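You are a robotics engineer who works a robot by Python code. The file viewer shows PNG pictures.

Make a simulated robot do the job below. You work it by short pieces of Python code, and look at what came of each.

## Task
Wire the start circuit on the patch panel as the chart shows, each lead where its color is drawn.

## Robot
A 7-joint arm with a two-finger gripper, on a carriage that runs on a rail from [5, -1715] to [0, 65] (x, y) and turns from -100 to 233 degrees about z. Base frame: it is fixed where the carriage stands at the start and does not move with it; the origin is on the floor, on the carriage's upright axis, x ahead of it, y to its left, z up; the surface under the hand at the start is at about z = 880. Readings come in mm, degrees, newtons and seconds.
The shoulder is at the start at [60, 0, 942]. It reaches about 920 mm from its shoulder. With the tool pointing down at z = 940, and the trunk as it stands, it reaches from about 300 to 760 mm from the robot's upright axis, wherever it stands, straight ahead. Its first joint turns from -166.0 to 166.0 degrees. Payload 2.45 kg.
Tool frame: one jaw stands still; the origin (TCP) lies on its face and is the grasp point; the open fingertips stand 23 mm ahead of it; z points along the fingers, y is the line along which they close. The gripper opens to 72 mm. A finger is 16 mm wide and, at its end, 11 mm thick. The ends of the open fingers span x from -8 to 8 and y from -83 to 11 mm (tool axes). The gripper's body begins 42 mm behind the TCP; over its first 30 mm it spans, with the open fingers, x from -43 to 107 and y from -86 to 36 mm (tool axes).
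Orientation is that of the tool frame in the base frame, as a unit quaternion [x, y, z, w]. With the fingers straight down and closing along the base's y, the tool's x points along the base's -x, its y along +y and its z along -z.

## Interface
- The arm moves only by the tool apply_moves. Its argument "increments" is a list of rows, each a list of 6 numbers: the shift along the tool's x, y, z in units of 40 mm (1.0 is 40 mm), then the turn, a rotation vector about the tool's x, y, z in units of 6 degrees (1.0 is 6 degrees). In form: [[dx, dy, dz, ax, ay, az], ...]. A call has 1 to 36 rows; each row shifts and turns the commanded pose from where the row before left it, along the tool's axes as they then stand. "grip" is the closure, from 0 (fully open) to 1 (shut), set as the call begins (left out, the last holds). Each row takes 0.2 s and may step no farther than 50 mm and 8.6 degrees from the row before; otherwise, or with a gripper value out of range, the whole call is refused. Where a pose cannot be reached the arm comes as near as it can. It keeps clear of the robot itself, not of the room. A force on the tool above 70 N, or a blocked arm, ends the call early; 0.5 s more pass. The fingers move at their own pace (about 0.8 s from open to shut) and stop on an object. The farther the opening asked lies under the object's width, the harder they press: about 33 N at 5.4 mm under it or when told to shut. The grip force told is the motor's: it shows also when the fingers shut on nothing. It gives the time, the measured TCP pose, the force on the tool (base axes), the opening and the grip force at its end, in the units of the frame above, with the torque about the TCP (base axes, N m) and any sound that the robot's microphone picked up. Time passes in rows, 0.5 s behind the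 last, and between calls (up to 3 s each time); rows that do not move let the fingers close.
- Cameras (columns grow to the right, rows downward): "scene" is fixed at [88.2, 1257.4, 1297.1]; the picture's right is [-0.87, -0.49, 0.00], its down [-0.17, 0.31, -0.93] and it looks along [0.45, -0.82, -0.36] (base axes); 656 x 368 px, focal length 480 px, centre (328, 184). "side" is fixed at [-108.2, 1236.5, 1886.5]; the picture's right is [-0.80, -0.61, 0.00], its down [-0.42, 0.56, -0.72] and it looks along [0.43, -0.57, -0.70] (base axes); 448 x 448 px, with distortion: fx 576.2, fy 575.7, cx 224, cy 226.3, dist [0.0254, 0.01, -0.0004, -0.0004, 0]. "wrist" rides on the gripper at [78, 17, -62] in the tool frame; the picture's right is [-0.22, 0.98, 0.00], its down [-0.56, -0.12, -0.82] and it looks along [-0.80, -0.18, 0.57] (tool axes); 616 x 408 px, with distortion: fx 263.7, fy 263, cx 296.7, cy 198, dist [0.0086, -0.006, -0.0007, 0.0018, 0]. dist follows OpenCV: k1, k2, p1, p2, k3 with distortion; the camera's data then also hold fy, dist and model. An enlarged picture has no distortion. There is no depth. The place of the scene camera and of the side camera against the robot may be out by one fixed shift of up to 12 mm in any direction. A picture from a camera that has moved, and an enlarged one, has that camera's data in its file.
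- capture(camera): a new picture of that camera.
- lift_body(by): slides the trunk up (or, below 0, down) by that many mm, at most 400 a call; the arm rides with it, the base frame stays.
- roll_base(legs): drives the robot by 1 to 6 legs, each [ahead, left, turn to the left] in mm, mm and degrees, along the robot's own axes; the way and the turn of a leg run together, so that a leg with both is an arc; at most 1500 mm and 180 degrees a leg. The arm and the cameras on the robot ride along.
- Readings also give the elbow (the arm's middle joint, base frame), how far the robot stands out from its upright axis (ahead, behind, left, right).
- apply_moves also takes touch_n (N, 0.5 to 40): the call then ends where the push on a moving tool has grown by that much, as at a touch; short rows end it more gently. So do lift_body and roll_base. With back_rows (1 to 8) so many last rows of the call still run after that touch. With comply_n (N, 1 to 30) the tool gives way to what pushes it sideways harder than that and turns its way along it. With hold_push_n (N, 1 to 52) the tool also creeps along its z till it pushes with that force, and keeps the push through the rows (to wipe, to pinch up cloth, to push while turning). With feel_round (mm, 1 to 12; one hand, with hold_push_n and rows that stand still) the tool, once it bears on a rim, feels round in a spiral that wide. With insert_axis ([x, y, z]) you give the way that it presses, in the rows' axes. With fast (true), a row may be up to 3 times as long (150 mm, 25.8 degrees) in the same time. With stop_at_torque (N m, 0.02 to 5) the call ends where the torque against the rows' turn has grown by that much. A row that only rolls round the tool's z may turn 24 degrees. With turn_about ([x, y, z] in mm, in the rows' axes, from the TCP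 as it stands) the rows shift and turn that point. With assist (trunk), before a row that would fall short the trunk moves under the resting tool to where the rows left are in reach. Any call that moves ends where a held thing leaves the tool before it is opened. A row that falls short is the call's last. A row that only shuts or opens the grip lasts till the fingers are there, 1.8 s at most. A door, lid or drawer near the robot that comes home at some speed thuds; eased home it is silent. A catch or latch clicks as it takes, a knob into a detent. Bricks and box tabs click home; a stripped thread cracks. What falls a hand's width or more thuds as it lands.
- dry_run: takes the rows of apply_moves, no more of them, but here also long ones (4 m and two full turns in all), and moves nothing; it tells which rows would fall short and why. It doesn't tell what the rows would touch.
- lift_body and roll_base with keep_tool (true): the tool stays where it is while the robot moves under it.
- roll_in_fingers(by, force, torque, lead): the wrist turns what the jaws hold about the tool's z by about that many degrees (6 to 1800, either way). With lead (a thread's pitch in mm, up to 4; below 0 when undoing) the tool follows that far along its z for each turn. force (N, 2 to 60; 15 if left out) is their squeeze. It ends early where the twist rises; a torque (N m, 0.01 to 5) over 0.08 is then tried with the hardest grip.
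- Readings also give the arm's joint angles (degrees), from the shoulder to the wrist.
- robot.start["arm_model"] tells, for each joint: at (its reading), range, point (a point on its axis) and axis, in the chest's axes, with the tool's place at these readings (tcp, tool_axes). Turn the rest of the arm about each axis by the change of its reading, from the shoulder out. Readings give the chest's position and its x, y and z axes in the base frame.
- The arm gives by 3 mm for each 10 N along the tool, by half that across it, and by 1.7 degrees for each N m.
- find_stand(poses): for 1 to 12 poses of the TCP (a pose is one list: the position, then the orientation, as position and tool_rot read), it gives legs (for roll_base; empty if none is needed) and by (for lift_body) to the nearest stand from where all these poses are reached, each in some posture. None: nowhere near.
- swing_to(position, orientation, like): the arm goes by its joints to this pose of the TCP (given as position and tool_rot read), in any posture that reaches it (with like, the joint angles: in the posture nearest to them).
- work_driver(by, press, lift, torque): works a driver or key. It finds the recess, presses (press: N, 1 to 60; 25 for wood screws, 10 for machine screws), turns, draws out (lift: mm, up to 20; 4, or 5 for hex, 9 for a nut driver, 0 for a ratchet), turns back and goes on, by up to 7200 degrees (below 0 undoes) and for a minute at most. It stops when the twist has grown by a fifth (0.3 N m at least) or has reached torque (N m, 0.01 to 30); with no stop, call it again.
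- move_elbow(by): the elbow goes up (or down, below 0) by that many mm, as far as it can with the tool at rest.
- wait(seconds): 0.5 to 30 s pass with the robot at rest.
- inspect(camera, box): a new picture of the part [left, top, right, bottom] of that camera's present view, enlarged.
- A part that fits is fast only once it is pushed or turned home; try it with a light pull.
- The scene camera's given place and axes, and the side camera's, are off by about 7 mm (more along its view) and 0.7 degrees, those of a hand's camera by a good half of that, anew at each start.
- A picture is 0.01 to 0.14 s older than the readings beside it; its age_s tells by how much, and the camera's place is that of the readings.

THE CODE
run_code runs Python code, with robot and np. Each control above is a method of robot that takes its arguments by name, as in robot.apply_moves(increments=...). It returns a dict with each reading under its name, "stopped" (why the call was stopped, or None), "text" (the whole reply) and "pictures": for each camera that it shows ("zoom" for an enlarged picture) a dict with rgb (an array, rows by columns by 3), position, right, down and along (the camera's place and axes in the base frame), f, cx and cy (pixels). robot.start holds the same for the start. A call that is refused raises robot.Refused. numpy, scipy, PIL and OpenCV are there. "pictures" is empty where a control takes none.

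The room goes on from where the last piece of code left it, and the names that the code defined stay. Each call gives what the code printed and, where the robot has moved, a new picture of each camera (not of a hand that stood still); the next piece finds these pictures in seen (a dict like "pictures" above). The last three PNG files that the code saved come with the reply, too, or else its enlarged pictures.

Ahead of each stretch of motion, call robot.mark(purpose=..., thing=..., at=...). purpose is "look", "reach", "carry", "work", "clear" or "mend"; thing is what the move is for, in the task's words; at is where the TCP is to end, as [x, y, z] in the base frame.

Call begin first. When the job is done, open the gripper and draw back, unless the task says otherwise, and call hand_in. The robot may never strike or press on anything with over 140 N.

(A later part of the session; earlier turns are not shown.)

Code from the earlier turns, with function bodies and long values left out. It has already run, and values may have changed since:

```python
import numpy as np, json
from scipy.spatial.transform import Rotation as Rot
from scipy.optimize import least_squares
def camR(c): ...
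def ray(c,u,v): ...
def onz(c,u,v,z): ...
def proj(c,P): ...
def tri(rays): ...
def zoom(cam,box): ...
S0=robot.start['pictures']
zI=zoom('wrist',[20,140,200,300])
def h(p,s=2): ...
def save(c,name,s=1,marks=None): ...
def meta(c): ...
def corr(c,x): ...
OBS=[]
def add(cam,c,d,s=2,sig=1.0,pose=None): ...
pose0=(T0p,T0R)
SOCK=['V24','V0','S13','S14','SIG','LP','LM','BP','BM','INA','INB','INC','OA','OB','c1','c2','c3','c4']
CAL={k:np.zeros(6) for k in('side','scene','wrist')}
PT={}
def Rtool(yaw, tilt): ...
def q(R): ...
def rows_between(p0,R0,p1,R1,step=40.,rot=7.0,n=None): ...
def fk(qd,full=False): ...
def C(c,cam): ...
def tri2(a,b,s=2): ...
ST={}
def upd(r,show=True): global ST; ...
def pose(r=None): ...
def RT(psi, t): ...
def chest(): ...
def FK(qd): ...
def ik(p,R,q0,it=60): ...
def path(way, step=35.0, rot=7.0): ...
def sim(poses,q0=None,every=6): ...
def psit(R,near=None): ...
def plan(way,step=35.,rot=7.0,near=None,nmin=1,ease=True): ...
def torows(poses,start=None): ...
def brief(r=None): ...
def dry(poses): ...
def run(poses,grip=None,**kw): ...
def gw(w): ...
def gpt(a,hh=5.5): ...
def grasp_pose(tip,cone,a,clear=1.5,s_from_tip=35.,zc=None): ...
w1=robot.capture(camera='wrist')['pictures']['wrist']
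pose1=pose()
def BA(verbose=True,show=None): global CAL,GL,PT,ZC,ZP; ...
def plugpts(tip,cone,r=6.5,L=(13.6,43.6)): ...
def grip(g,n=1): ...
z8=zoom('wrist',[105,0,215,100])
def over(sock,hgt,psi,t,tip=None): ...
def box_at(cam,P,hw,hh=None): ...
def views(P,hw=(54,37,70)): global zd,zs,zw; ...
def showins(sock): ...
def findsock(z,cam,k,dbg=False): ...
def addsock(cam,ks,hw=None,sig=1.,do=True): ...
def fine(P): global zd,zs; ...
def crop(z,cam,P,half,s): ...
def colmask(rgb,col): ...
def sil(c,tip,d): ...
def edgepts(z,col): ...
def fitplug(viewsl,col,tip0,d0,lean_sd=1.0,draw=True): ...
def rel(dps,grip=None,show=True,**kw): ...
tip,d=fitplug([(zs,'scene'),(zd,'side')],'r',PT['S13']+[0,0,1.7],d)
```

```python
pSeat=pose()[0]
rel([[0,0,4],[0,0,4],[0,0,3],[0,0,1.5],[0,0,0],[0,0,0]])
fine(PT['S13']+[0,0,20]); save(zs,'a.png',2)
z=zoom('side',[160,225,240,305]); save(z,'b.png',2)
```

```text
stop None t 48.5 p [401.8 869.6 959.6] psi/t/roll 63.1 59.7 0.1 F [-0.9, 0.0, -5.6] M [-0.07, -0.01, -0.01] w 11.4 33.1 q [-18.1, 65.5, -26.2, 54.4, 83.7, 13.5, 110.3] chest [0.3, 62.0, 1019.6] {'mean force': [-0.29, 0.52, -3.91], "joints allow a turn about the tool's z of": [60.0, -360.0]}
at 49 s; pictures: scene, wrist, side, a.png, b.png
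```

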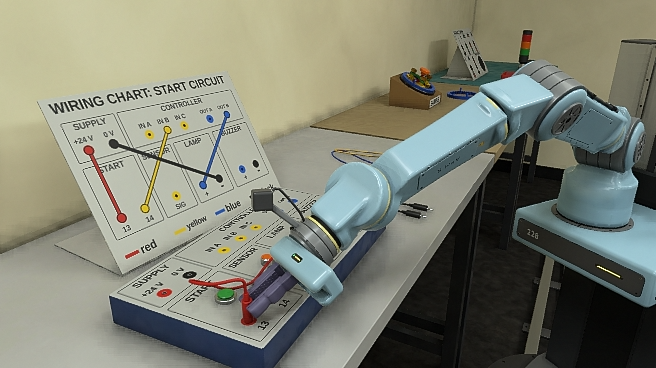

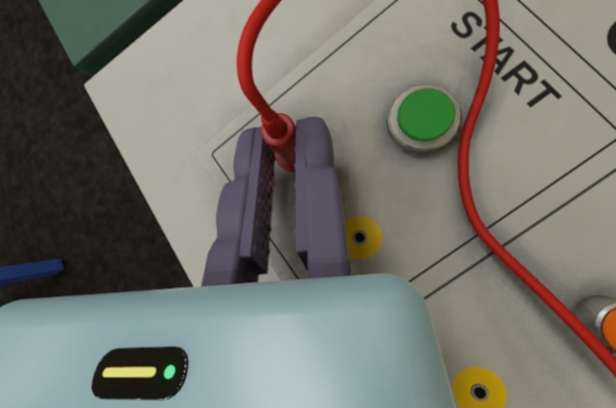

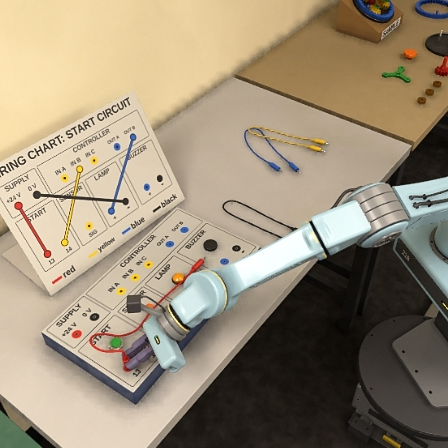

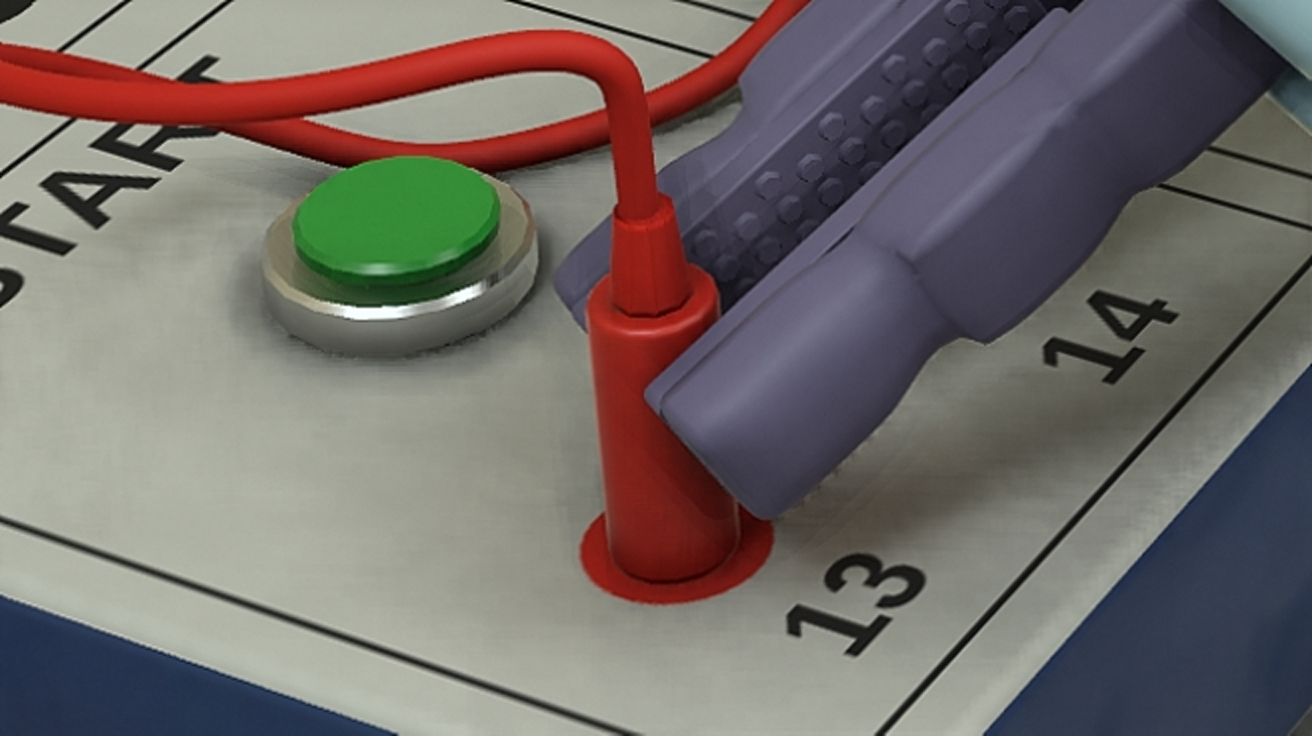

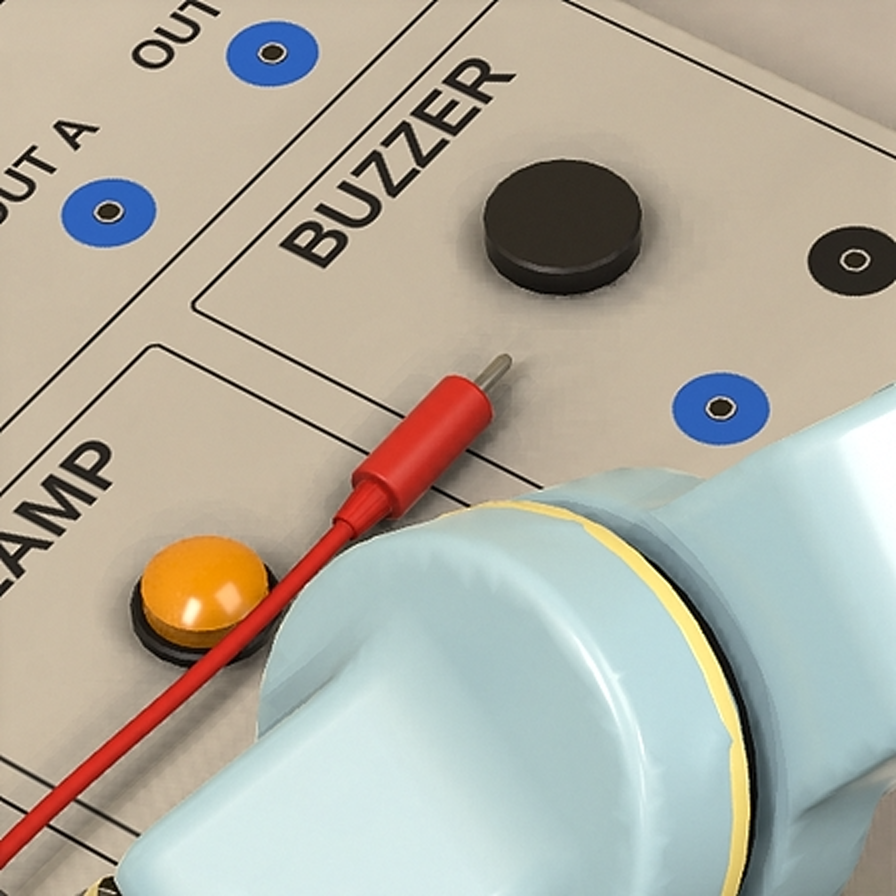

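```python
zR2=z
pS,RS=pose()
addsock('wrist',['S14','SIG'],sig=3)
P_,R_,ax,pt=FK(ST['joint angles']); Wc=pt[5]; print('wrist centre',Wc,'axes',ax[4:])
def circ(cn,axis,r,n=24):
    u=np.cross(axis,[.1,.2,.9]);u/=np.linalg.norm(u);v=np.cross(axis,u); a=np.linspace(0,2*np.pi,n,endpoint=False); return cn+r*(np.outer(np.cos(a),u)+np.outer(np.sin(a),v))
za=zoom('scene',[240,110,500,320]); zb=zoom('side',[120,215,300,395])
for z,cam,n in((za,'scene','a.png'),(zb,'side','b.png')):
    c=C(z,cam); vd=(Wc-c['position']);vd/=np.linalg.norm(vd)
    M=np.r_[[Wc],circ(Wc,vd,50),circ(Wc,vd,65),[Wc+ax[5]*k for k in(-40,-20,20,40)],[Wc-ax[4]*k for k in(100,200,300)],[pS+RS@np.array(v) for v in([-43,13,-47.5],[-43,-14,-47.5],[-43,-14,-80])]]
    save(z,n,2,proj(c,M))
fine(PT['S13']+[0,0,20])
pp,e=tri2((zd,(436,489)),(zs,(645,396))); print('pad corner',RS.T@(pp-pS),e,'ahead of axis',(pp-PT['S13'])@np.array([np.cos(np.radians(63.1)),np.sin(np.radians(63.1)),0]),pp[2]-ZP)
save(zd,'c.png',2)
```

```text
wrist centre [ 331.    728.6  1050.45] axes [[ 0.57  0.71 -0.42]
 [ 0.11  0.89  0.45]
 [ 0.39  0.77 -0.5 ]]
pad corner [  7.   -13.86  22.76] [0.15, 0.15] ahead of axis 5.634068677428702 24.205366763936922
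at 49 s; pictures: a.png, b.png, c.png
```

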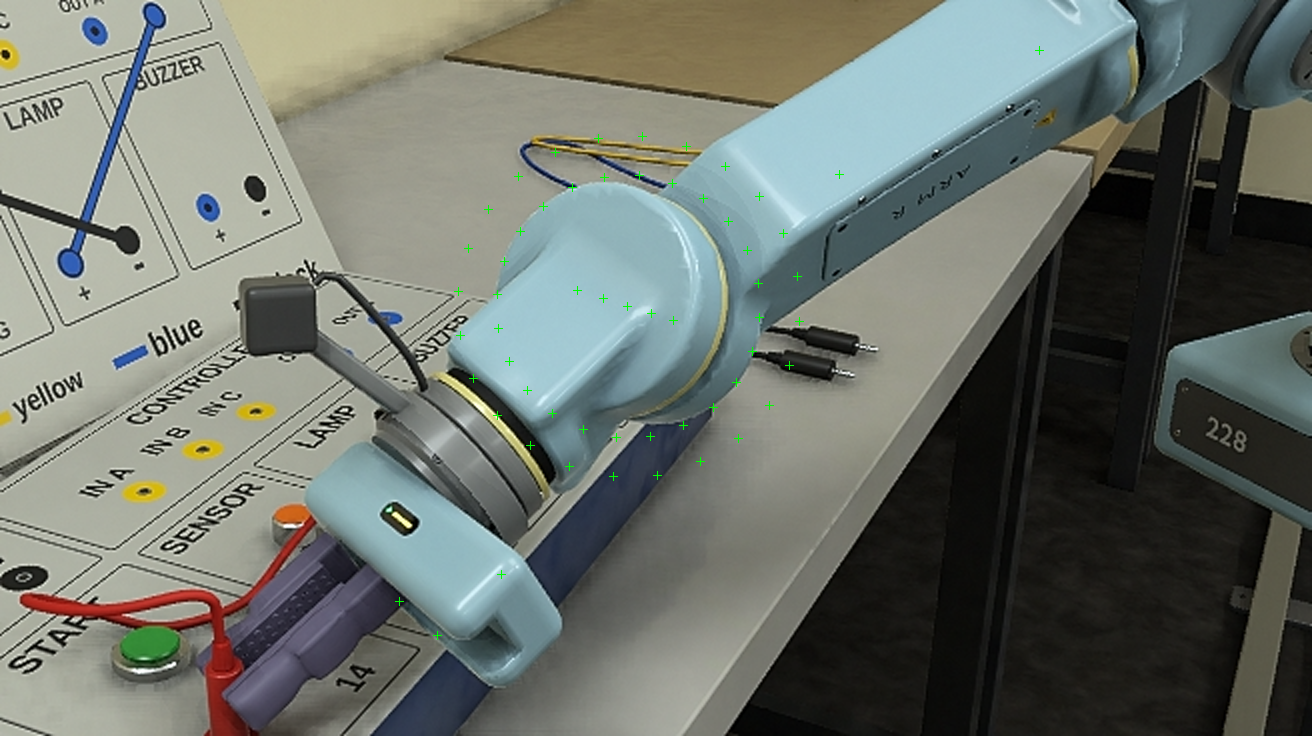

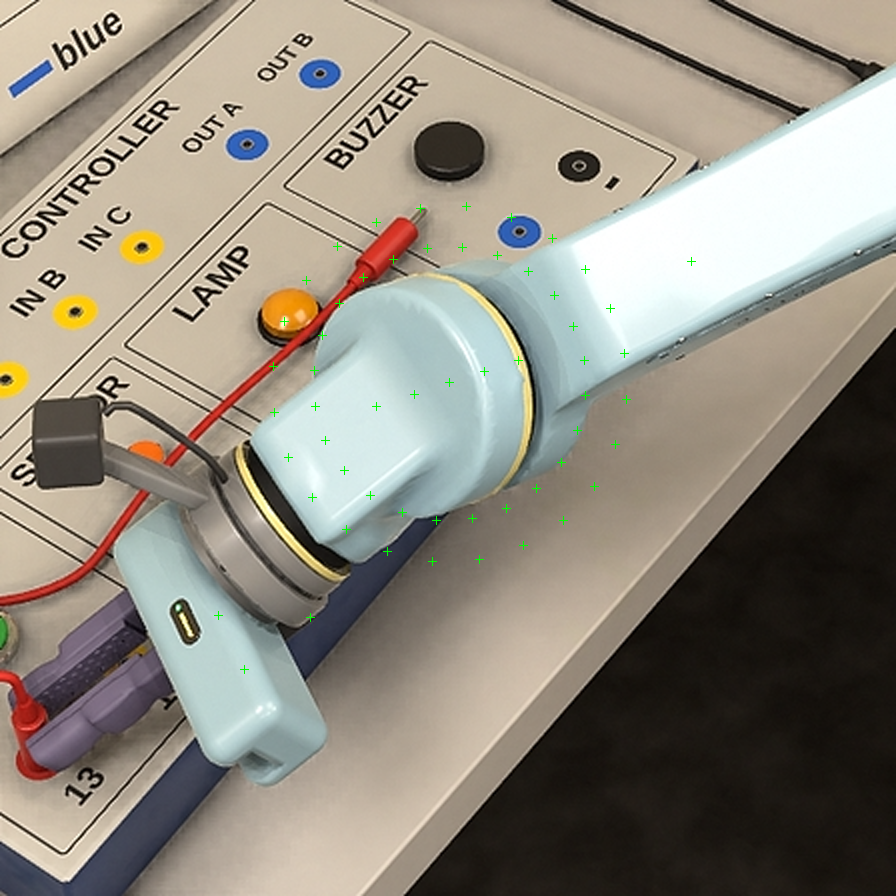

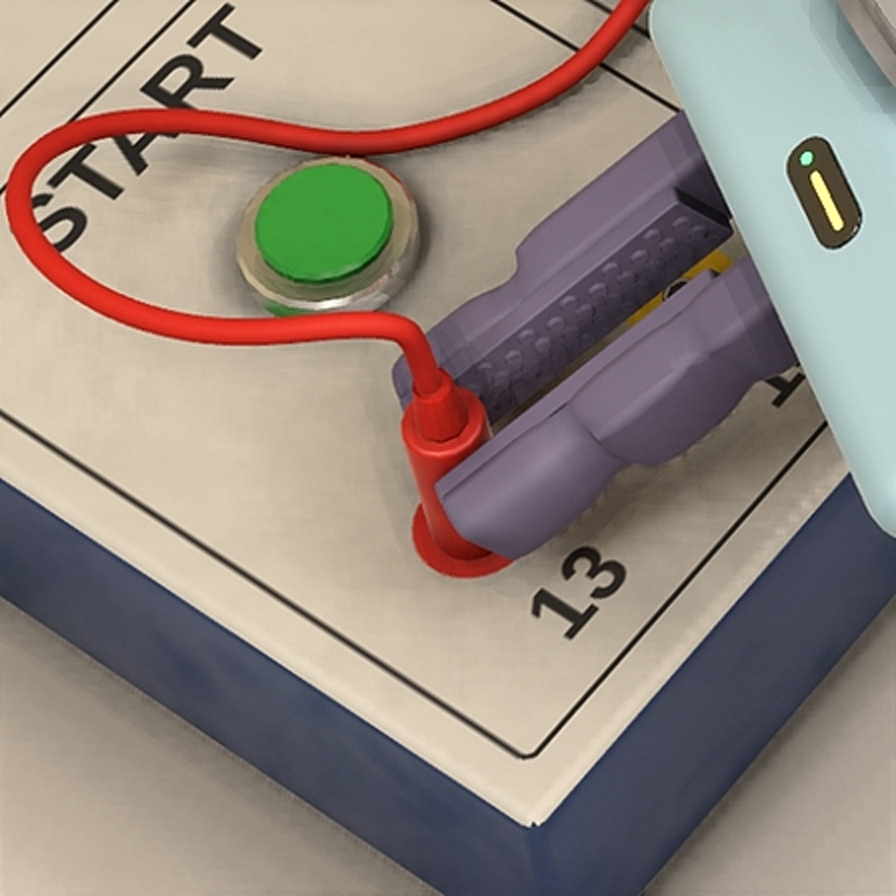

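```python
zpl=ZP+6.4
t2=onz(C(zR2,'side'),*h((508,358)),zpl); c2=onz(C(zR2,'side'),*h((345,527)),zpl); print(t2,c2,np.linalg.norm(t2-c2))
def pick_pose(tip,cone,a,u,hc,zc,clear=1.2):
    # u: how far the low pad corner stands under the plug's axis; hc: place of the pad's front centre, from the body's pin end
    d=(cone-tip); d[2]=0; d/=np.linalg.norm(d); psi=np.degrees(np.arctan2(d[1],d[0])); R=RT(psi,-a)
    G=(tip+cone)/2+d*(13.3+hc-26.7); G[2]=zc-u+8*np.sin(np.radians(a))
    return G-R@np.array([0,-6.35-clear,23]),psi
pg,psi=pick_pose(t2,c2,10,5.2,31,zpl); print(pg,psi)
robot.mark(purpose='clear',thing='red plug in socket 13',at=[392,835,1000])
rel([[0,0,-1.5],[0,0,0]],grip=gw(26))
p,R=pose(); right=R[:,1]; fw=np.array([-right[1],right[0],0]); print(right,fw)
robot.mark(purpose='reach',thing='red lead, second plug',at=[float(v) for v in pg])
ps=plan([(p+right*3-fw*10+[0,0,5],63,60),(p+right*4-fw*45+[0,0,38],65,56),([440,700,1030],82,18),(pg+[0,0,38],psi,-10)],step=26,rot=6); dry(ps)
run(ps)
z1=zoom('wrist',[170,0,420,170]); save(z1,'a.png',2,proj(C(z1,'wrist'),plugpts(t2,c2)))
fine(t2/2+c2/2); save(zs,'b.png',2); save(zd,'c.png',2)
```

```text
[460.98 587.63 936.35] [458.26 640.82 936.35] 53.257792587584305
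[466.06 636.17 955.19] 92.92419450307739
stop None t 49.3 p [402.4 868.7 961.6] psi/t/roll 63.1 60.2 0.4 F [0.7, -0.2, 0.1] M [-0.01, 0.02, 0.02] w 26.3 0.0 q [-17.8, 65.3, -25.2, 54.6, 85.2, 12.5, 108.3] chest [0.2, 61.7, 1019.8] {"joints allow a turn about the tool's z of": [60.0, -360.0]}
[ 0.89 -0.45  0.01] [0.45 0.89 0.  ]
16 rows: every row is in reach
stop None t 52.9 p [464.5 635.3 990.5] psi/t/roll 92.7 -9.8 -0.5 F [-1.3, 0.4, -0.4] M [-0.02, 0.04, -0.01] w 26.3 0.1 q [-6.4, 65.7, -41.9, 36.0, -7.3, 113.3, 89.9] chest [0.4, 61.7, 1019.7] {"joints allow a turn about the tool's z of": [120.0, -280.0]}
at 53 s; pictures: scene, wrist, side, a.png, b.png, c.png
```

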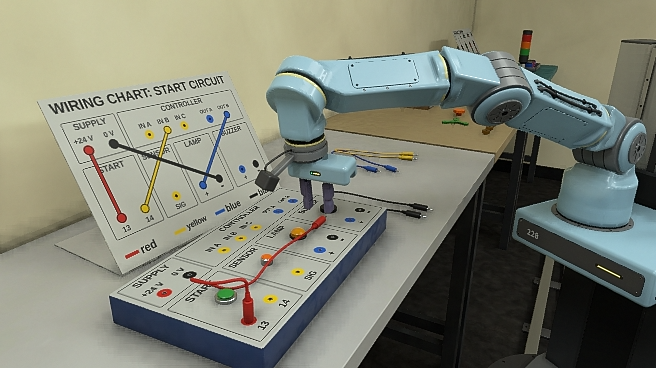

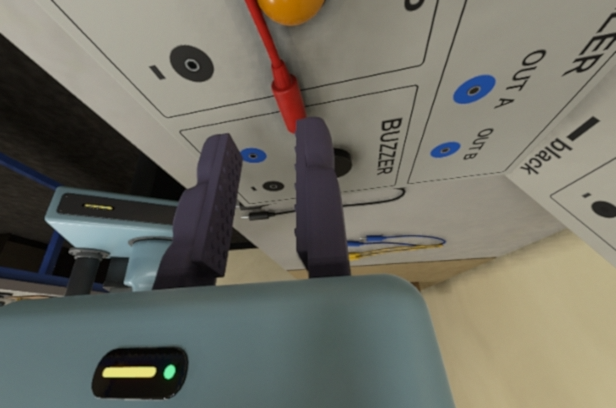

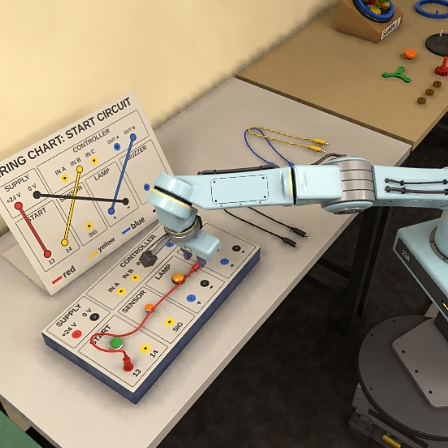

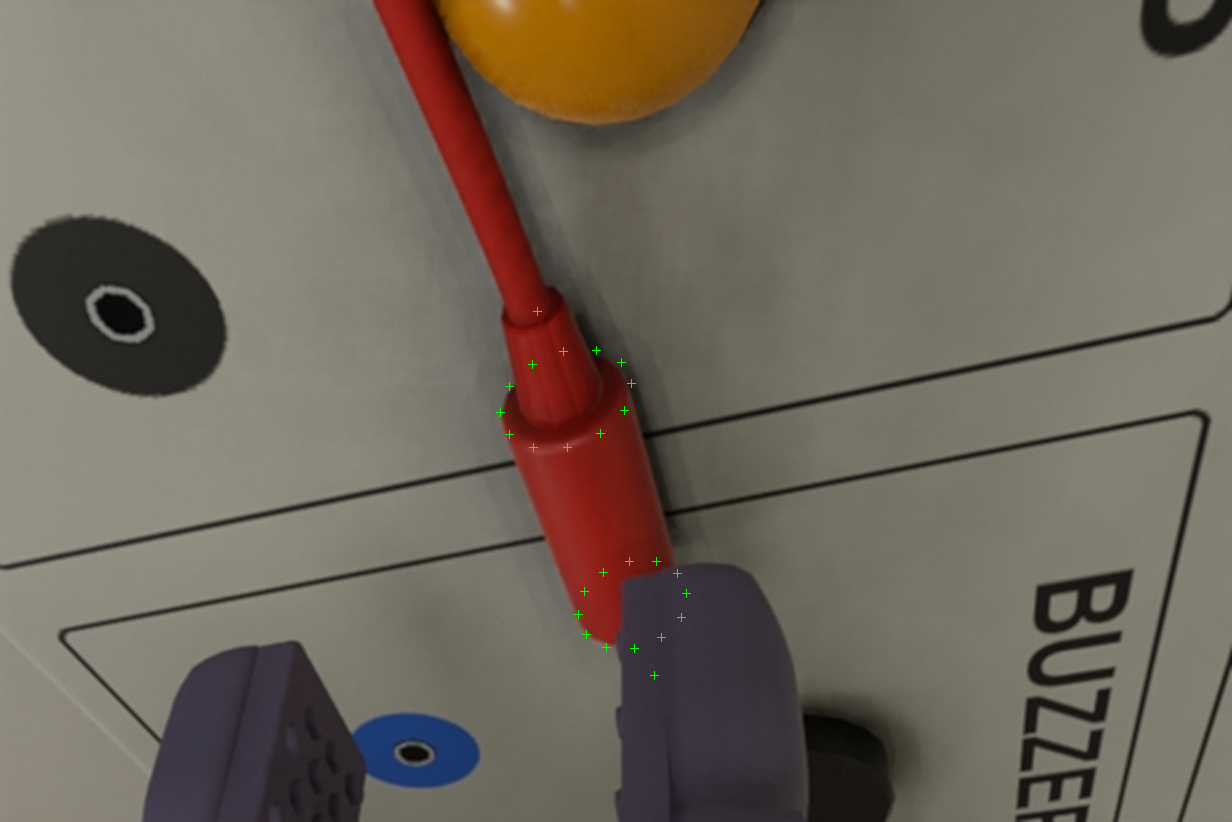

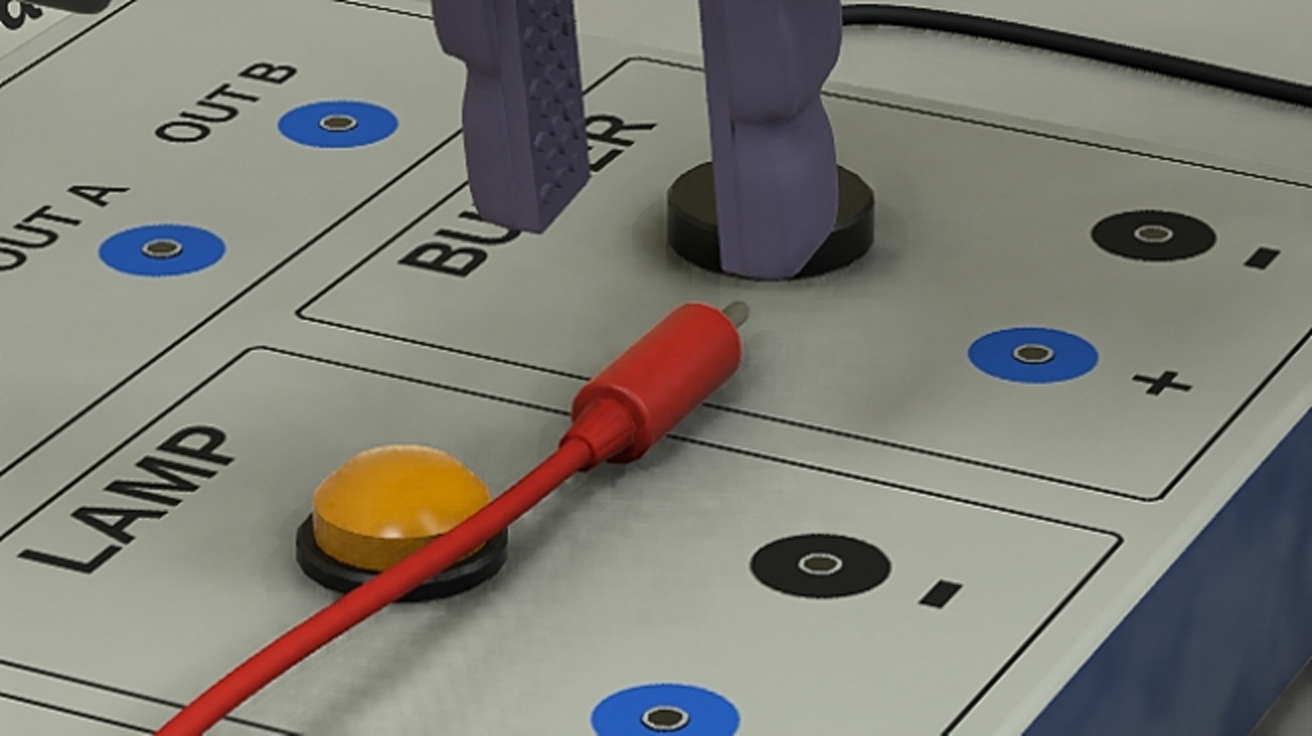

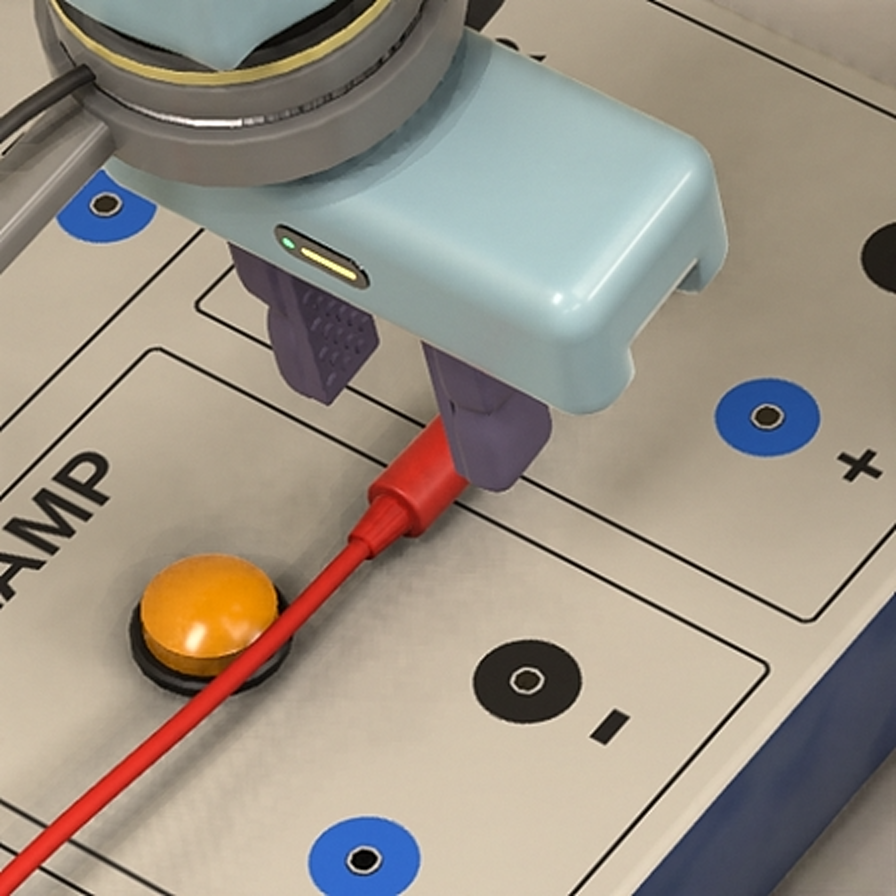

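```python
def camintool(c,ps_):
    p,R=ps_[:2]; Rc=camR(c); return R.T@(np.array(c['position'])-p), (Rc@R)
base=None
for c,ps_ in [(S0['wrist'],pose0),(zI,pose0),(w1,pose1),(z8,(np.array([440.6,288,1321.7]),RT(45,60.1))),(z1,pose()),(seen['wrist'],pose())]:
    t,Rr=camintool(c,ps_)
    if base is None: base=Rr
    print(t,np.degrees(Rot.from_matrix(Rr@base.T).as_rotvec()))
print(FK(ST['joint angles'])[0],pose()[0],psit(FK(ST['joint angles'])[1]))
```

```text
[ 77.1   17.13 -63.67] [-0.  0. -0.]
[ 77.1   17.13 -63.67] [-0.  0. -0.]
[ 78.55  18.07 -63.33] [ 0.19 -0.09 -0.18]
[ 77.58  18.67 -62.88] [0.15 0.25 0.01]
[ 78.4   17.6  -62.73] [ 0.14 -0.08 -0.17]
[ 78.4   17.6  -62.73] [ 0.14 -0.08 -0.17]
[465.22 634.39 990.68] [464.5 635.3 990.5] (np.float64(92.6553778751131), np.float64(-9.986966896578817))
at 53 s; pictures: none, as the robot has not moved
```

```python
SAMP=[camintool(S0['wrist'],pose0),camintool(w1,pose1),camintool(z1,pose())]
MT=np.array([77.9,17.6,-63.1]); MR=Rot.from_matrix([s[1] for s in SAMP]).mean().as_matrix()
def toolfromcam(c):
    R=camR(c); U,_,Vt=np.linalg.svd(R); R=(U@Vt).T@MR; return np.array(c['position'])-R@MT,R
def key(c): return tuple(np.round(c['position'],1))
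def wnow(): return meta(robot.capture(camera='wrist')['pictures']['wrist'])
wk=wnow()
addsock('wrist',['LM','BP','BM','OA','OB'],sig=1.5)
add('wrist',z1,dict(BP=(415,752)),sig=1.)
ps2=pose()+(26.3,)
add('wrist',z1,{'f_m+':(298,640),'f_m-':(367,768),'f_f+':(622,577)},sig=1.5,pose=ps2)
add('scene',zs,{'f_f+':(540,233),'f_f-':(591,178)},sig=1.5,pose=ps2); add('side',zd,{'f_f+':(329,406),'f_f-':(380,342)},sig=1.5,pose=ps2)
POSECAM={tuple(pose0[0]):meta(S0['wrist']),tuple(pose1[0]):meta(w1),tuple(ps2[0]):wk}
addsock('scene',['LP','LM','BP','BM','OA','OB','SIG'],sig=.6); addsock('side',['LP','LM','BP','BM','SIG','S14'],sig=.6)
def BA2(show=None,sn=(.1,.4)):
    global CAL,PT,ZP,ZC,GL,NU
    names=sorted({o[3] for o in OBS if not o[3].startswith('f_')})
    keys=sorted({key(o[1]) for o in OBS if o[0]=='wrist'}); nk=len(keys)
    x0=np.r_[CAL['side'],CAL['scene'],CAL['wrist'],ZP,ZC,GL,np.zeros(6*nk),np.concatenate([PT[n] for n in names])]
    groups={}
    for o in OBS: groups.setdefault((o[0],json.dumps({k:np.array(v).tolist() for k,v in o[1].items()})),[]).append(o)
    def res(x,info=False):
        Cc={'side':x[0:6],'scene':x[6:12],'wrist':x[12:18]}; zp,zc,zu,hw,zt=x[18:23]
        nu=dict(zip(keys,x[23:23+6*nk].reshape(-1,6))); pts=dict(zip(names,x[23+6*nk:].reshape(-1,3)))
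        def F(n,w): return np.array({'f_m+':(hw,-w,zt),'f_m-':(-hw,-w,zt),'f_u+':(hw,-w,zu),'f_u-':(-hw,-w,zu),'f_f+':(hw,0,zt),'f_f-':(-hw,0,zt),'f_g+':(hw,0,zu)}[n])
        TP={k:toolfromcam(corr(c,nu[key(c)])) for k,c in POSECAM.items()}
        r=[];inf=[]
        for (cam,_),os_ in groups.items():
            c=os_[0][1]
            if cam=='wrist': c=corr(c,nu[key(c)])
            c=corr(c,Cc[cam]); Pw=[]
            for o in os_:
                if o[3].startswith('f_'):
                    p,R=TP[tuple(o[5][0])]; Pw.append(p+R@F(o[3],o[5][2] if len(o[5])>2 else 71.9))
                else: Pw.append(pts[o[3]])
            e=proj(c,np.array(Pw))-np.array([o[2] for o in os_])
            r.append((e/np.array([o[4] for o in os_])[:,None]).ravel())
            if info: inf+=[(cam,o[3],ee) for o,ee in zip(os_,e)]
        if info: return inf
        for k,sr,st in(('side',.6,8),('scene',.6,8),('wrist',.4,4)): r+=[Cc[k][:3]/sr,Cc[k][3:]/st]
        for v in nu.values(): r+=[v[:3]/sn[0],v[3:]/sn[1]]
        r.append([(pts[n][2]-zp)/.1 for n in names if n in SOCK])
        r.append([(pts[n][2]-zc)/.4 for n in names if len(n)==3 and n[0] in 'YBRK' and n[2] in 'tc'])
        r.append([(hw-7.8)/.2,(zt-22.8)/.2,(zc-887)/8])
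        return np.concatenate(r)
    s=least_squares(res,x0,loss='soft_l1',f_scale=2,max_nfev=25)
    x=s.x; CAL={'side':x[0:6],'scene':x[6:12],'wrist':x[12:18]}; ZP,ZC=x[18:20]; GL=x[20:23]
    NU=dict(zip(keys,x[23:23+6*nk].reshape(-1,6))); PT.update(dict(zip(names,x[23+6*nk:].reshape(-1,3))))
    sd=np.sqrt(np.diag(np.linalg.pinv(s.jac.T@s.jac)))
    print('cost %.1f'%s.cost,CAL,'ZP,ZC %.2f %.2f'%(ZP,ZC),GL,'sd',sd[12:20]); print(NU)
    for i,n in enumerate(names):
        if show and n in show: print(n,PT[n],sd[23+6*nk+3*i:26+6*nk+3*i])
    print([(a,b,np.round(c,1).tolist()) for a,b,c in res(x,True) if np.linalg.norm(c)>2.2])
BA2(show=['V24','S13','V0','LM'])
print('tool now',toolfromcam(corr(wk,NU[key(wk)]))[0],toolfromcam(wk)[0],pose()[0])
print('V24 from shoulder',np.linalg.norm(PT['V24'][:2]-[32.9,112.8]))
save(z1,'a.png',1)
```

```text
wrist LM off [0.05 0.4 ] r 9.45 rms 0.04
wrist BP off [0.16 0.89] r 9.34 rms 0.44
wrist BM off [-0.12  1.99] r 9.52 rms 0.09
wrist OA off [-0.96  0.21] r 9.51 rms 0.05
wrist OB off [-1.04  0.64] r 9.47 rms 0.06
scene LP off [-0.09 -0.16] r 9.54 rms 0.14
scene LM off [-0.08 -0.11] r 9.36 rms 0.15
scene BP off [ 0.12 -0.58] r 9.40 rms 0.16
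scene BM off [-0.05 -0.3 ] r 9.59 rms 0.16
scene OA off [-0.08 -0.2 ] r 9.41 rms 0.19
scene OB off [ 0.14 -0.4 ] r 9.40 rms 0.21
scene SIG off [0.07 0.05] r 9.62 rms 0.10
side LP off [-0.12  0.18] r 9.39 rms 0.11
side LM off [-0.25  0.26] r 9.27 rms 0.12
side BP off [ 0.   -0.14] r 9.28 rms 0.12
side BM off [-0.12  0.25] r 9.44 rms 0.15
side SIG off [0.   0.23] r 9.64 rms 0.10
side S14 off [-0.1   0.13] r 9.64 rms 0.10
cost 62.3 {'side': array([ 0.2 ,  0.56, -0.01, -6.37,  5.96, 10.51]), 'scene': array([-0.01, -0.85,  0.5 , -9.39,  5.7 , -9.32]), 'wrist': array([-0.35, -0.17, -0.12, -1.57,  1.6 ,  7.97])} ZP,ZC 929.37 886.49 [-31.43   7.65  22.55] sd [0.08 0.08 0.07 0.22 0.27 0.26 0.47 0.51]
{(np.float64(267.3), np.float64(324.2), np.float64(1297.0)): array([-0.02,  0.08, -0.04, -0.1 , -0.06, -0.22]), (np.float64(411.0), np.float64(845.0), np.float64(1087.9)): array([ 0.09, -0.02, -0.06,  0.15,  0.51,  0.06]), (np.float64(442.6), np.float64(263.6), np.float64(1420.3)): array([ 0.04,  0.08,  0.04, -0.02,  0.06,  0.15]), (np.float64(478.3), np.float64(724.0), np.float64(1038.8)): array([ 0.09, -0.04,  0.09,  0.1 ,  0.43, -0.78]), (np.float64(517.3), np.float64(298.8), np.float64(963.7)): array([-0.09,  0.02,  0.02, -0.08, -0.43, -0.27])}
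LM [418.52 642.82 929.37] [0.34 0.39 0.47]
S13 [403.92 887.71 929.36] [0.52 0.53 0.48]
V0 [539.6  845.89 929.38] [0.56 0.49 0.48]
V24 [536.72 895.71 929.36] [0.57 0.52 0.48]
[('wrist', 'f_u+', [1.2, -3.6]), ('wrist', 'f_f+', [-3.4, 0.4]), ('wrist', 'f_g+', [-3.4, 3.3]), ('wrist', 'f_m+', [3.7, -1.4]), ('wrist', 'f_m-', [3.5, 0.5]), ('wrist', 'f_f+', [-2.9, -0.1]), ('wrist', 'S13', [0.5, 3.1]), ('wrist', 'f_m+', [3.5, -1.9]), ('wrist', 'f_m-', [3.6, -2.6]), ('wrist', 'f_f+', [-3.2, 0.9])]
tool now [464.71 636.12 990.96] [464.52 635.7  990.1 ] [464.5 635.3 990.5]
V24 from shoulder 931.0175080766754
at 53 s; pictures: a.png
```

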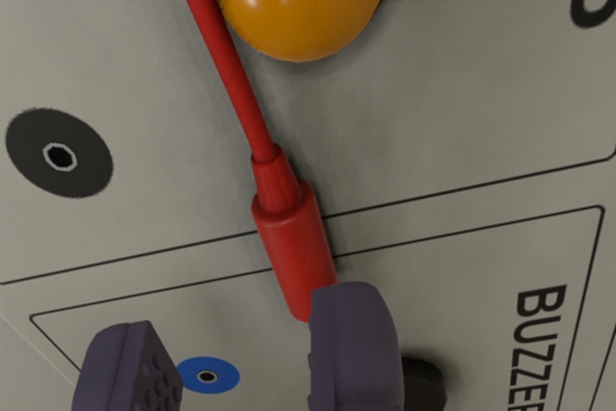

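```python
def hand_on_panel(ks,verbose=True):
    # the hand's pose against the panel, from sockets in the wrist view
    base=robot.capture(camera='wrist')['pictures']['wrist']; ob=[]
    for k in ks:
        if camR(base)[2]@(PT[k]-base['position'])<10: continue
        u,v=proj(C(base,'wrist'),PT[k])[0]
        if not(8<u<608 and 8<v<400): continue
        z=zoom('wrist',[max(0,u-70),max(0,v-46),min(616,u+70),min(408,v+46)]); b=findsock(z,'wrist',k)
        if b is not None and b[2]<.2: ob.append((meta(z),b[0],k))
    def res(x): return np.concatenate([(proj(corr(corr(c,x),CAL['wrist']),PT[k])[0]-uv)/1.5 for c,uv,k in ob]+[x[:3]/.1,x[3:]/.5])
    s=least_squares(res,np.zeros(6)); p,R=toolfromcam(corr(meta(base),s.x))
    if verbose: print('sockets',[k for _,_,k in ob],'nu',s.x,'res',s.fun[:-6].round(1),'tool',p,psit(R))
    return p,R,s.x
pN,RN=toolfromcam(corr(wk,NU[key(wk)]))
z1c=dict(corr(z1,NU[key(wk)]))
d0=(c2-t2)/np.linalg.norm(c2-t2)
tip,d=fitplug([(z1c,'wrist'),(zs,'scene'),(zd,'side')],'r',t2+[0,0,-.6],d0,lean_sd=2)
print(tip,d,'axis height',tip[2]+28*d[2]-ZP)
t2,c2=tip,tip+53.4*d
pg,psi=pick_pose(t2,c2,10,5.2,31,ZP+6.3); print(pg,psi,'from',pN,psit(RN),np.degrees(np.arcsin(RN[2,1])))
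```

```text
fit n [123, 102, 42] rms 0.11 dr -0.14 sd [0.11 0.13 0.18 0.26 0.17]
[460.8  587.54 936.16] [-0.05  1.   -0.  ] axis height 6.665465819395649
[465.74 636.17 954.51] 93.07888208230646 from [464.71 636.12 990.96] (np.float64(92.79186344986432), np.float64(-9.929346427484896)) -0.5119651064802366
at 53 s; pictures: a.png, b.png, c.png
```

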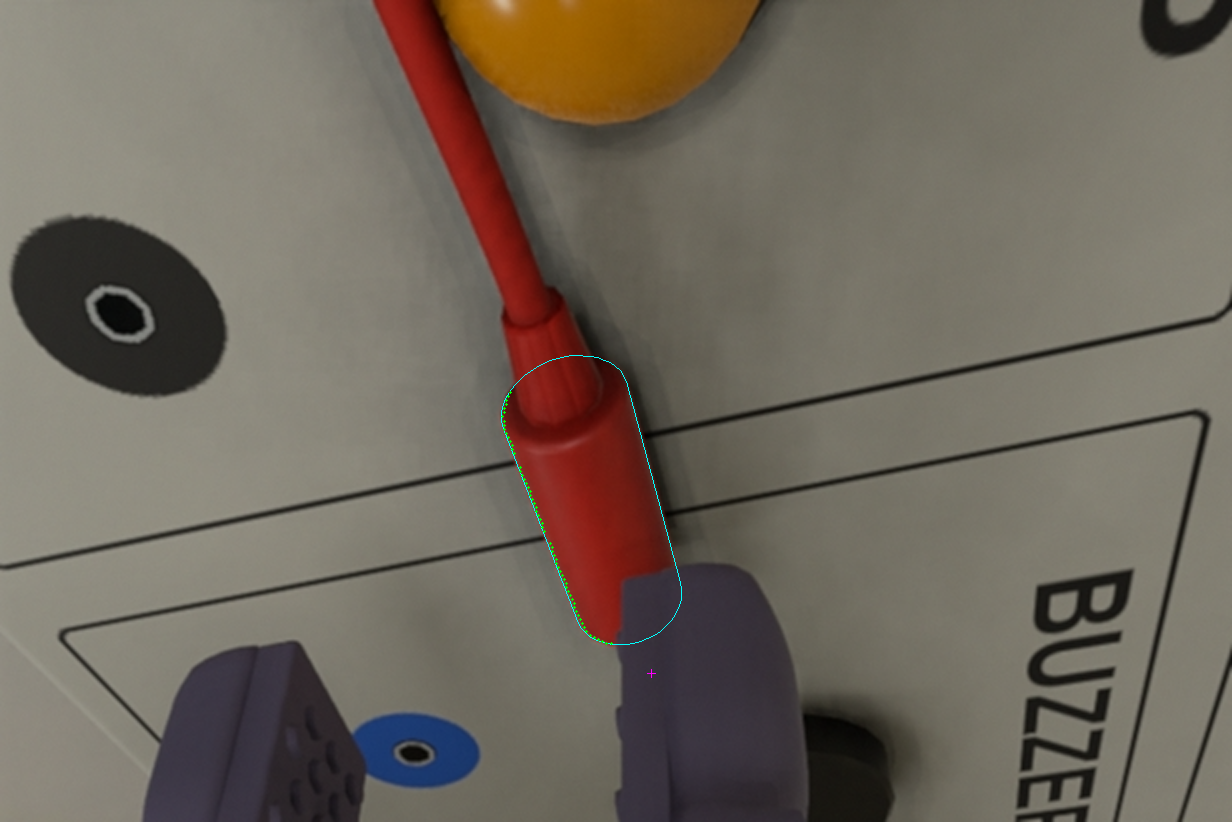

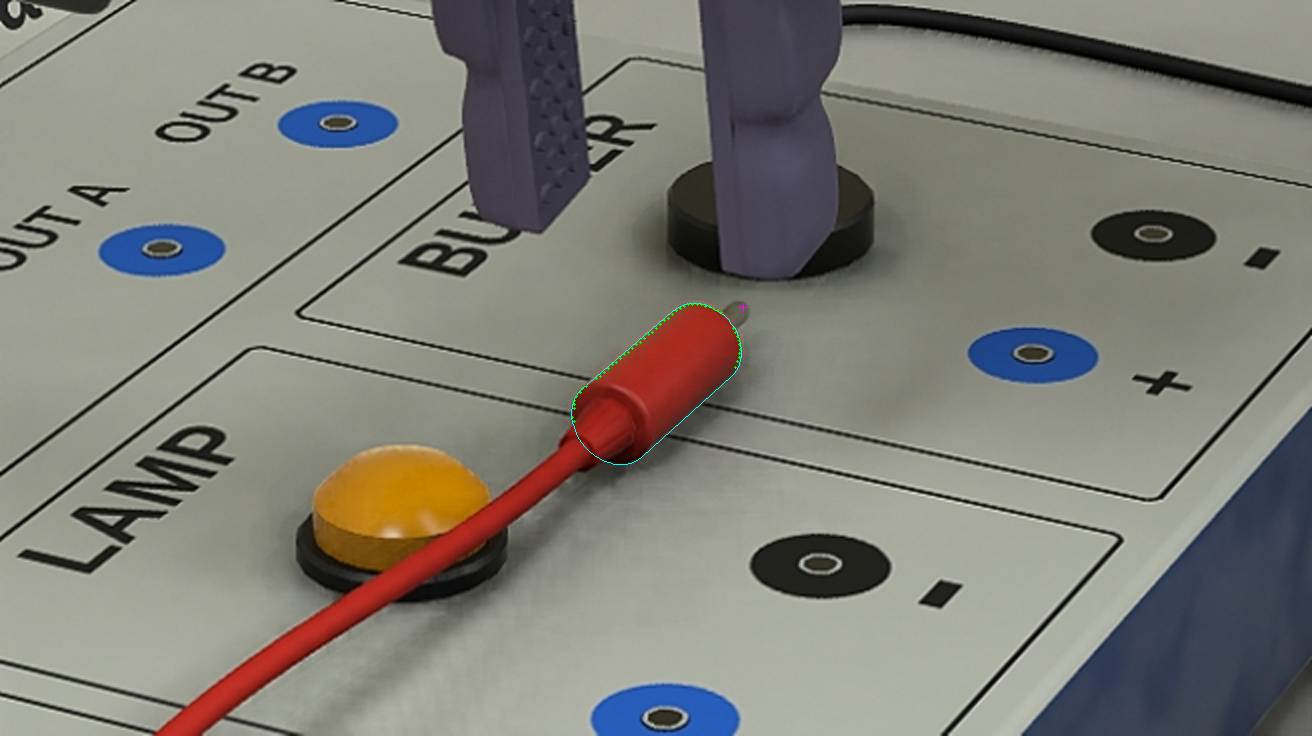

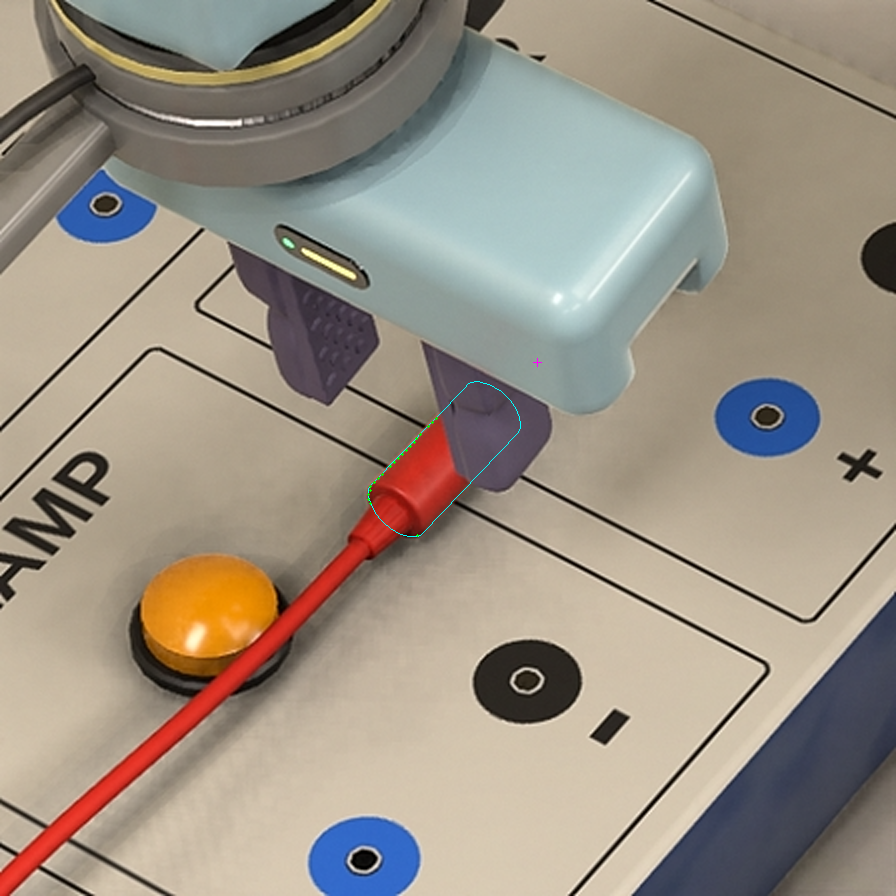

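```python
SH=np.array([32.9,112.8]); psV=np.degrees(np.arctan2(*(PT['V24'][:2]-SH)[::-1])); print(psV)
def ins_pose(sock,psi,t,u,hc,up=0):
    R=RT(psi,t); fw=np.array([np.cos(np.radians(psi)),np.sin(np.radians(psi)),0])
    return PT[sock]+fw*(u-8*np.cos(np.radians(t)))+[0,0,hc+up]-R@np.array([0,-5.7,23])
fwV=np.array([np.cos(np.radians(psV)),np.sin(np.radians(psV)),0])
pv=ins_pose('V24',psV,80,5.2,31); Wv=pv-RT(psV,80)[:,2]*181.6; print(pv,Wv,np.linalg.norm(Wv-[*SH,1019.6]))
way=[([470,680,1050],85,15),([490,790,1050],68,62),(pv+[0,0,45]-fwV*15,psV,80),(pv+[0,0,15],psV,80)]
ps=plan(way,step=45,rot=8,ease=False); n0=len(ps); print(n0)
ext=[(pv+fwV*k,RT(psV,80)) for k in np.arange(0,8,.5)]
print(robot.dry_run(increments=torows(ps+ext,(pN,RN))[:36])['text'])
sim(ps+ext[:3],every=2)
```

```text
57.23781458223531
[531.32 876.79 964.36] [434.54 726.4  995.89] 733.7419033374117
14
every row is in reach
0 [ 466.  647. 1014.] [ -6.  63. -41.  37.  -1. 109.  94.] 0.0 elbow [ 230.  432. 1178.]
2 [ 469.  673. 1048.] [ -5.  58. -38.  41.  12.  96. 102.] 0.0 elbow [ 225.  420. 1206.]
4 [ 473.  702. 1050.] [ -7.  55. -35.  50.  28.  76. 108.] 0.0 elbow [ 212.  415. 1226.]
6 [ 478.  732. 1050.] [ -7.  53. -31.  57.  44.  56. 108.] 0.0 elbow [ 204.  411. 1237.]
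8 [ 485.  767. 1050.] [ -6.  53. -23.  61.  64.  36. 102.] 0.0 elbow [ 207.  411. 1236.]
10 [ 496.  808. 1046.] [-2. 57. -9. 58. 97. 16. 77.] 0.0 elbow [ 229.  414. 1212.]
12 [ 520.  859. 1015.] [ -9.  72. -30.  39. 146.  15.  53.] 0.0 elbow [ 216.  465. 1111.]
14 [531. 877. 964.] [  1.  87.  17.  12. 118.  -3.  46.] 0.2 elbow [ 256.  453. 1007.]
15 [532. 877. 964.] [  1.  87.  18.  12. 118.  -3.  45.] 0.7 elbow [ 256.  453. 1006.]
16 [532. 878. 964.] [  1.  87.  17.  12. 119.  -3.  45.] 1.2 elbow [ 256.  453. 1006.]
at 53 s; pictures: scene, wrist, side
```

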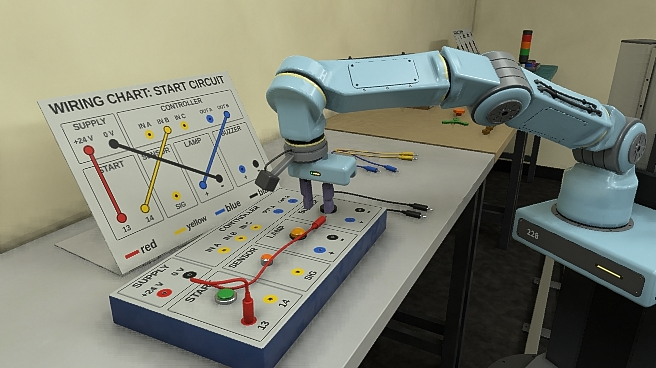

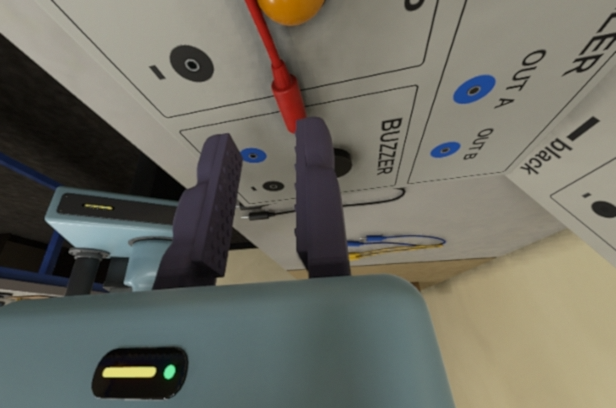

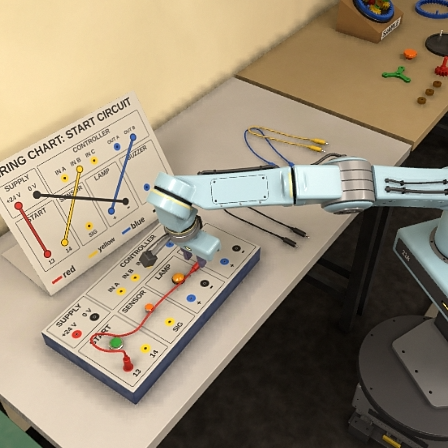

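```python
for k0 in (4,14):
    ext=[(pv+fwV*k,RT(psV,80)) for k in k0+np.arange(0,20,1.)]
    print(k0,robot.dry_run(increments=torows(ps+ext,(pN,RN))[:36])['text'])
for k in (10,20,40):
    print(k,robot.dry_run(increments=torows(ps+[(pv,RT(psV,80)),(pv+fwV*k,RT(psV,80))],(pN,RN)))['text'])
```

```text
4 would fall short: row 14, 20, 23, 32 (row 14: the arm is stretched; short by 4.0 mm and 0.0 degrees; no clear posture reaches the last pose from here; with assist the robot looks for a place from which the rows are in reach)
14 would fall short: row 14, 15, 20, 23, 32 (row 14: the arm is stretched; short by 4.0 mm and 0.0 degrees; no clear posture reaches the last pose from here; with assist the robot looks for a place from which the rows are in reach)
10 would fall short: row 16 (row 16: the arm is stretched; short by 10.0 mm and 0.0 degrees; no clear posture reaches the last pose from here; with assist the robot looks for a place from which the rows are in reach)
20 would fall short: row 16 (row 16: the arm is stretched; short by 20.0 mm and 0.0 degrees; no clear posture reaches the last pose from here; with assist the robot looks for a place from which the rows are in reach)
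40 would fall short: row 16 (row 16: the arm is stretched; short by 40.0 mm and 0.0 degrees; no clear posture reaches the last pose from here; with assist the robot looks for a place from which the rows are in reach)
at 53 s; pictures: scene, wrist, side
```

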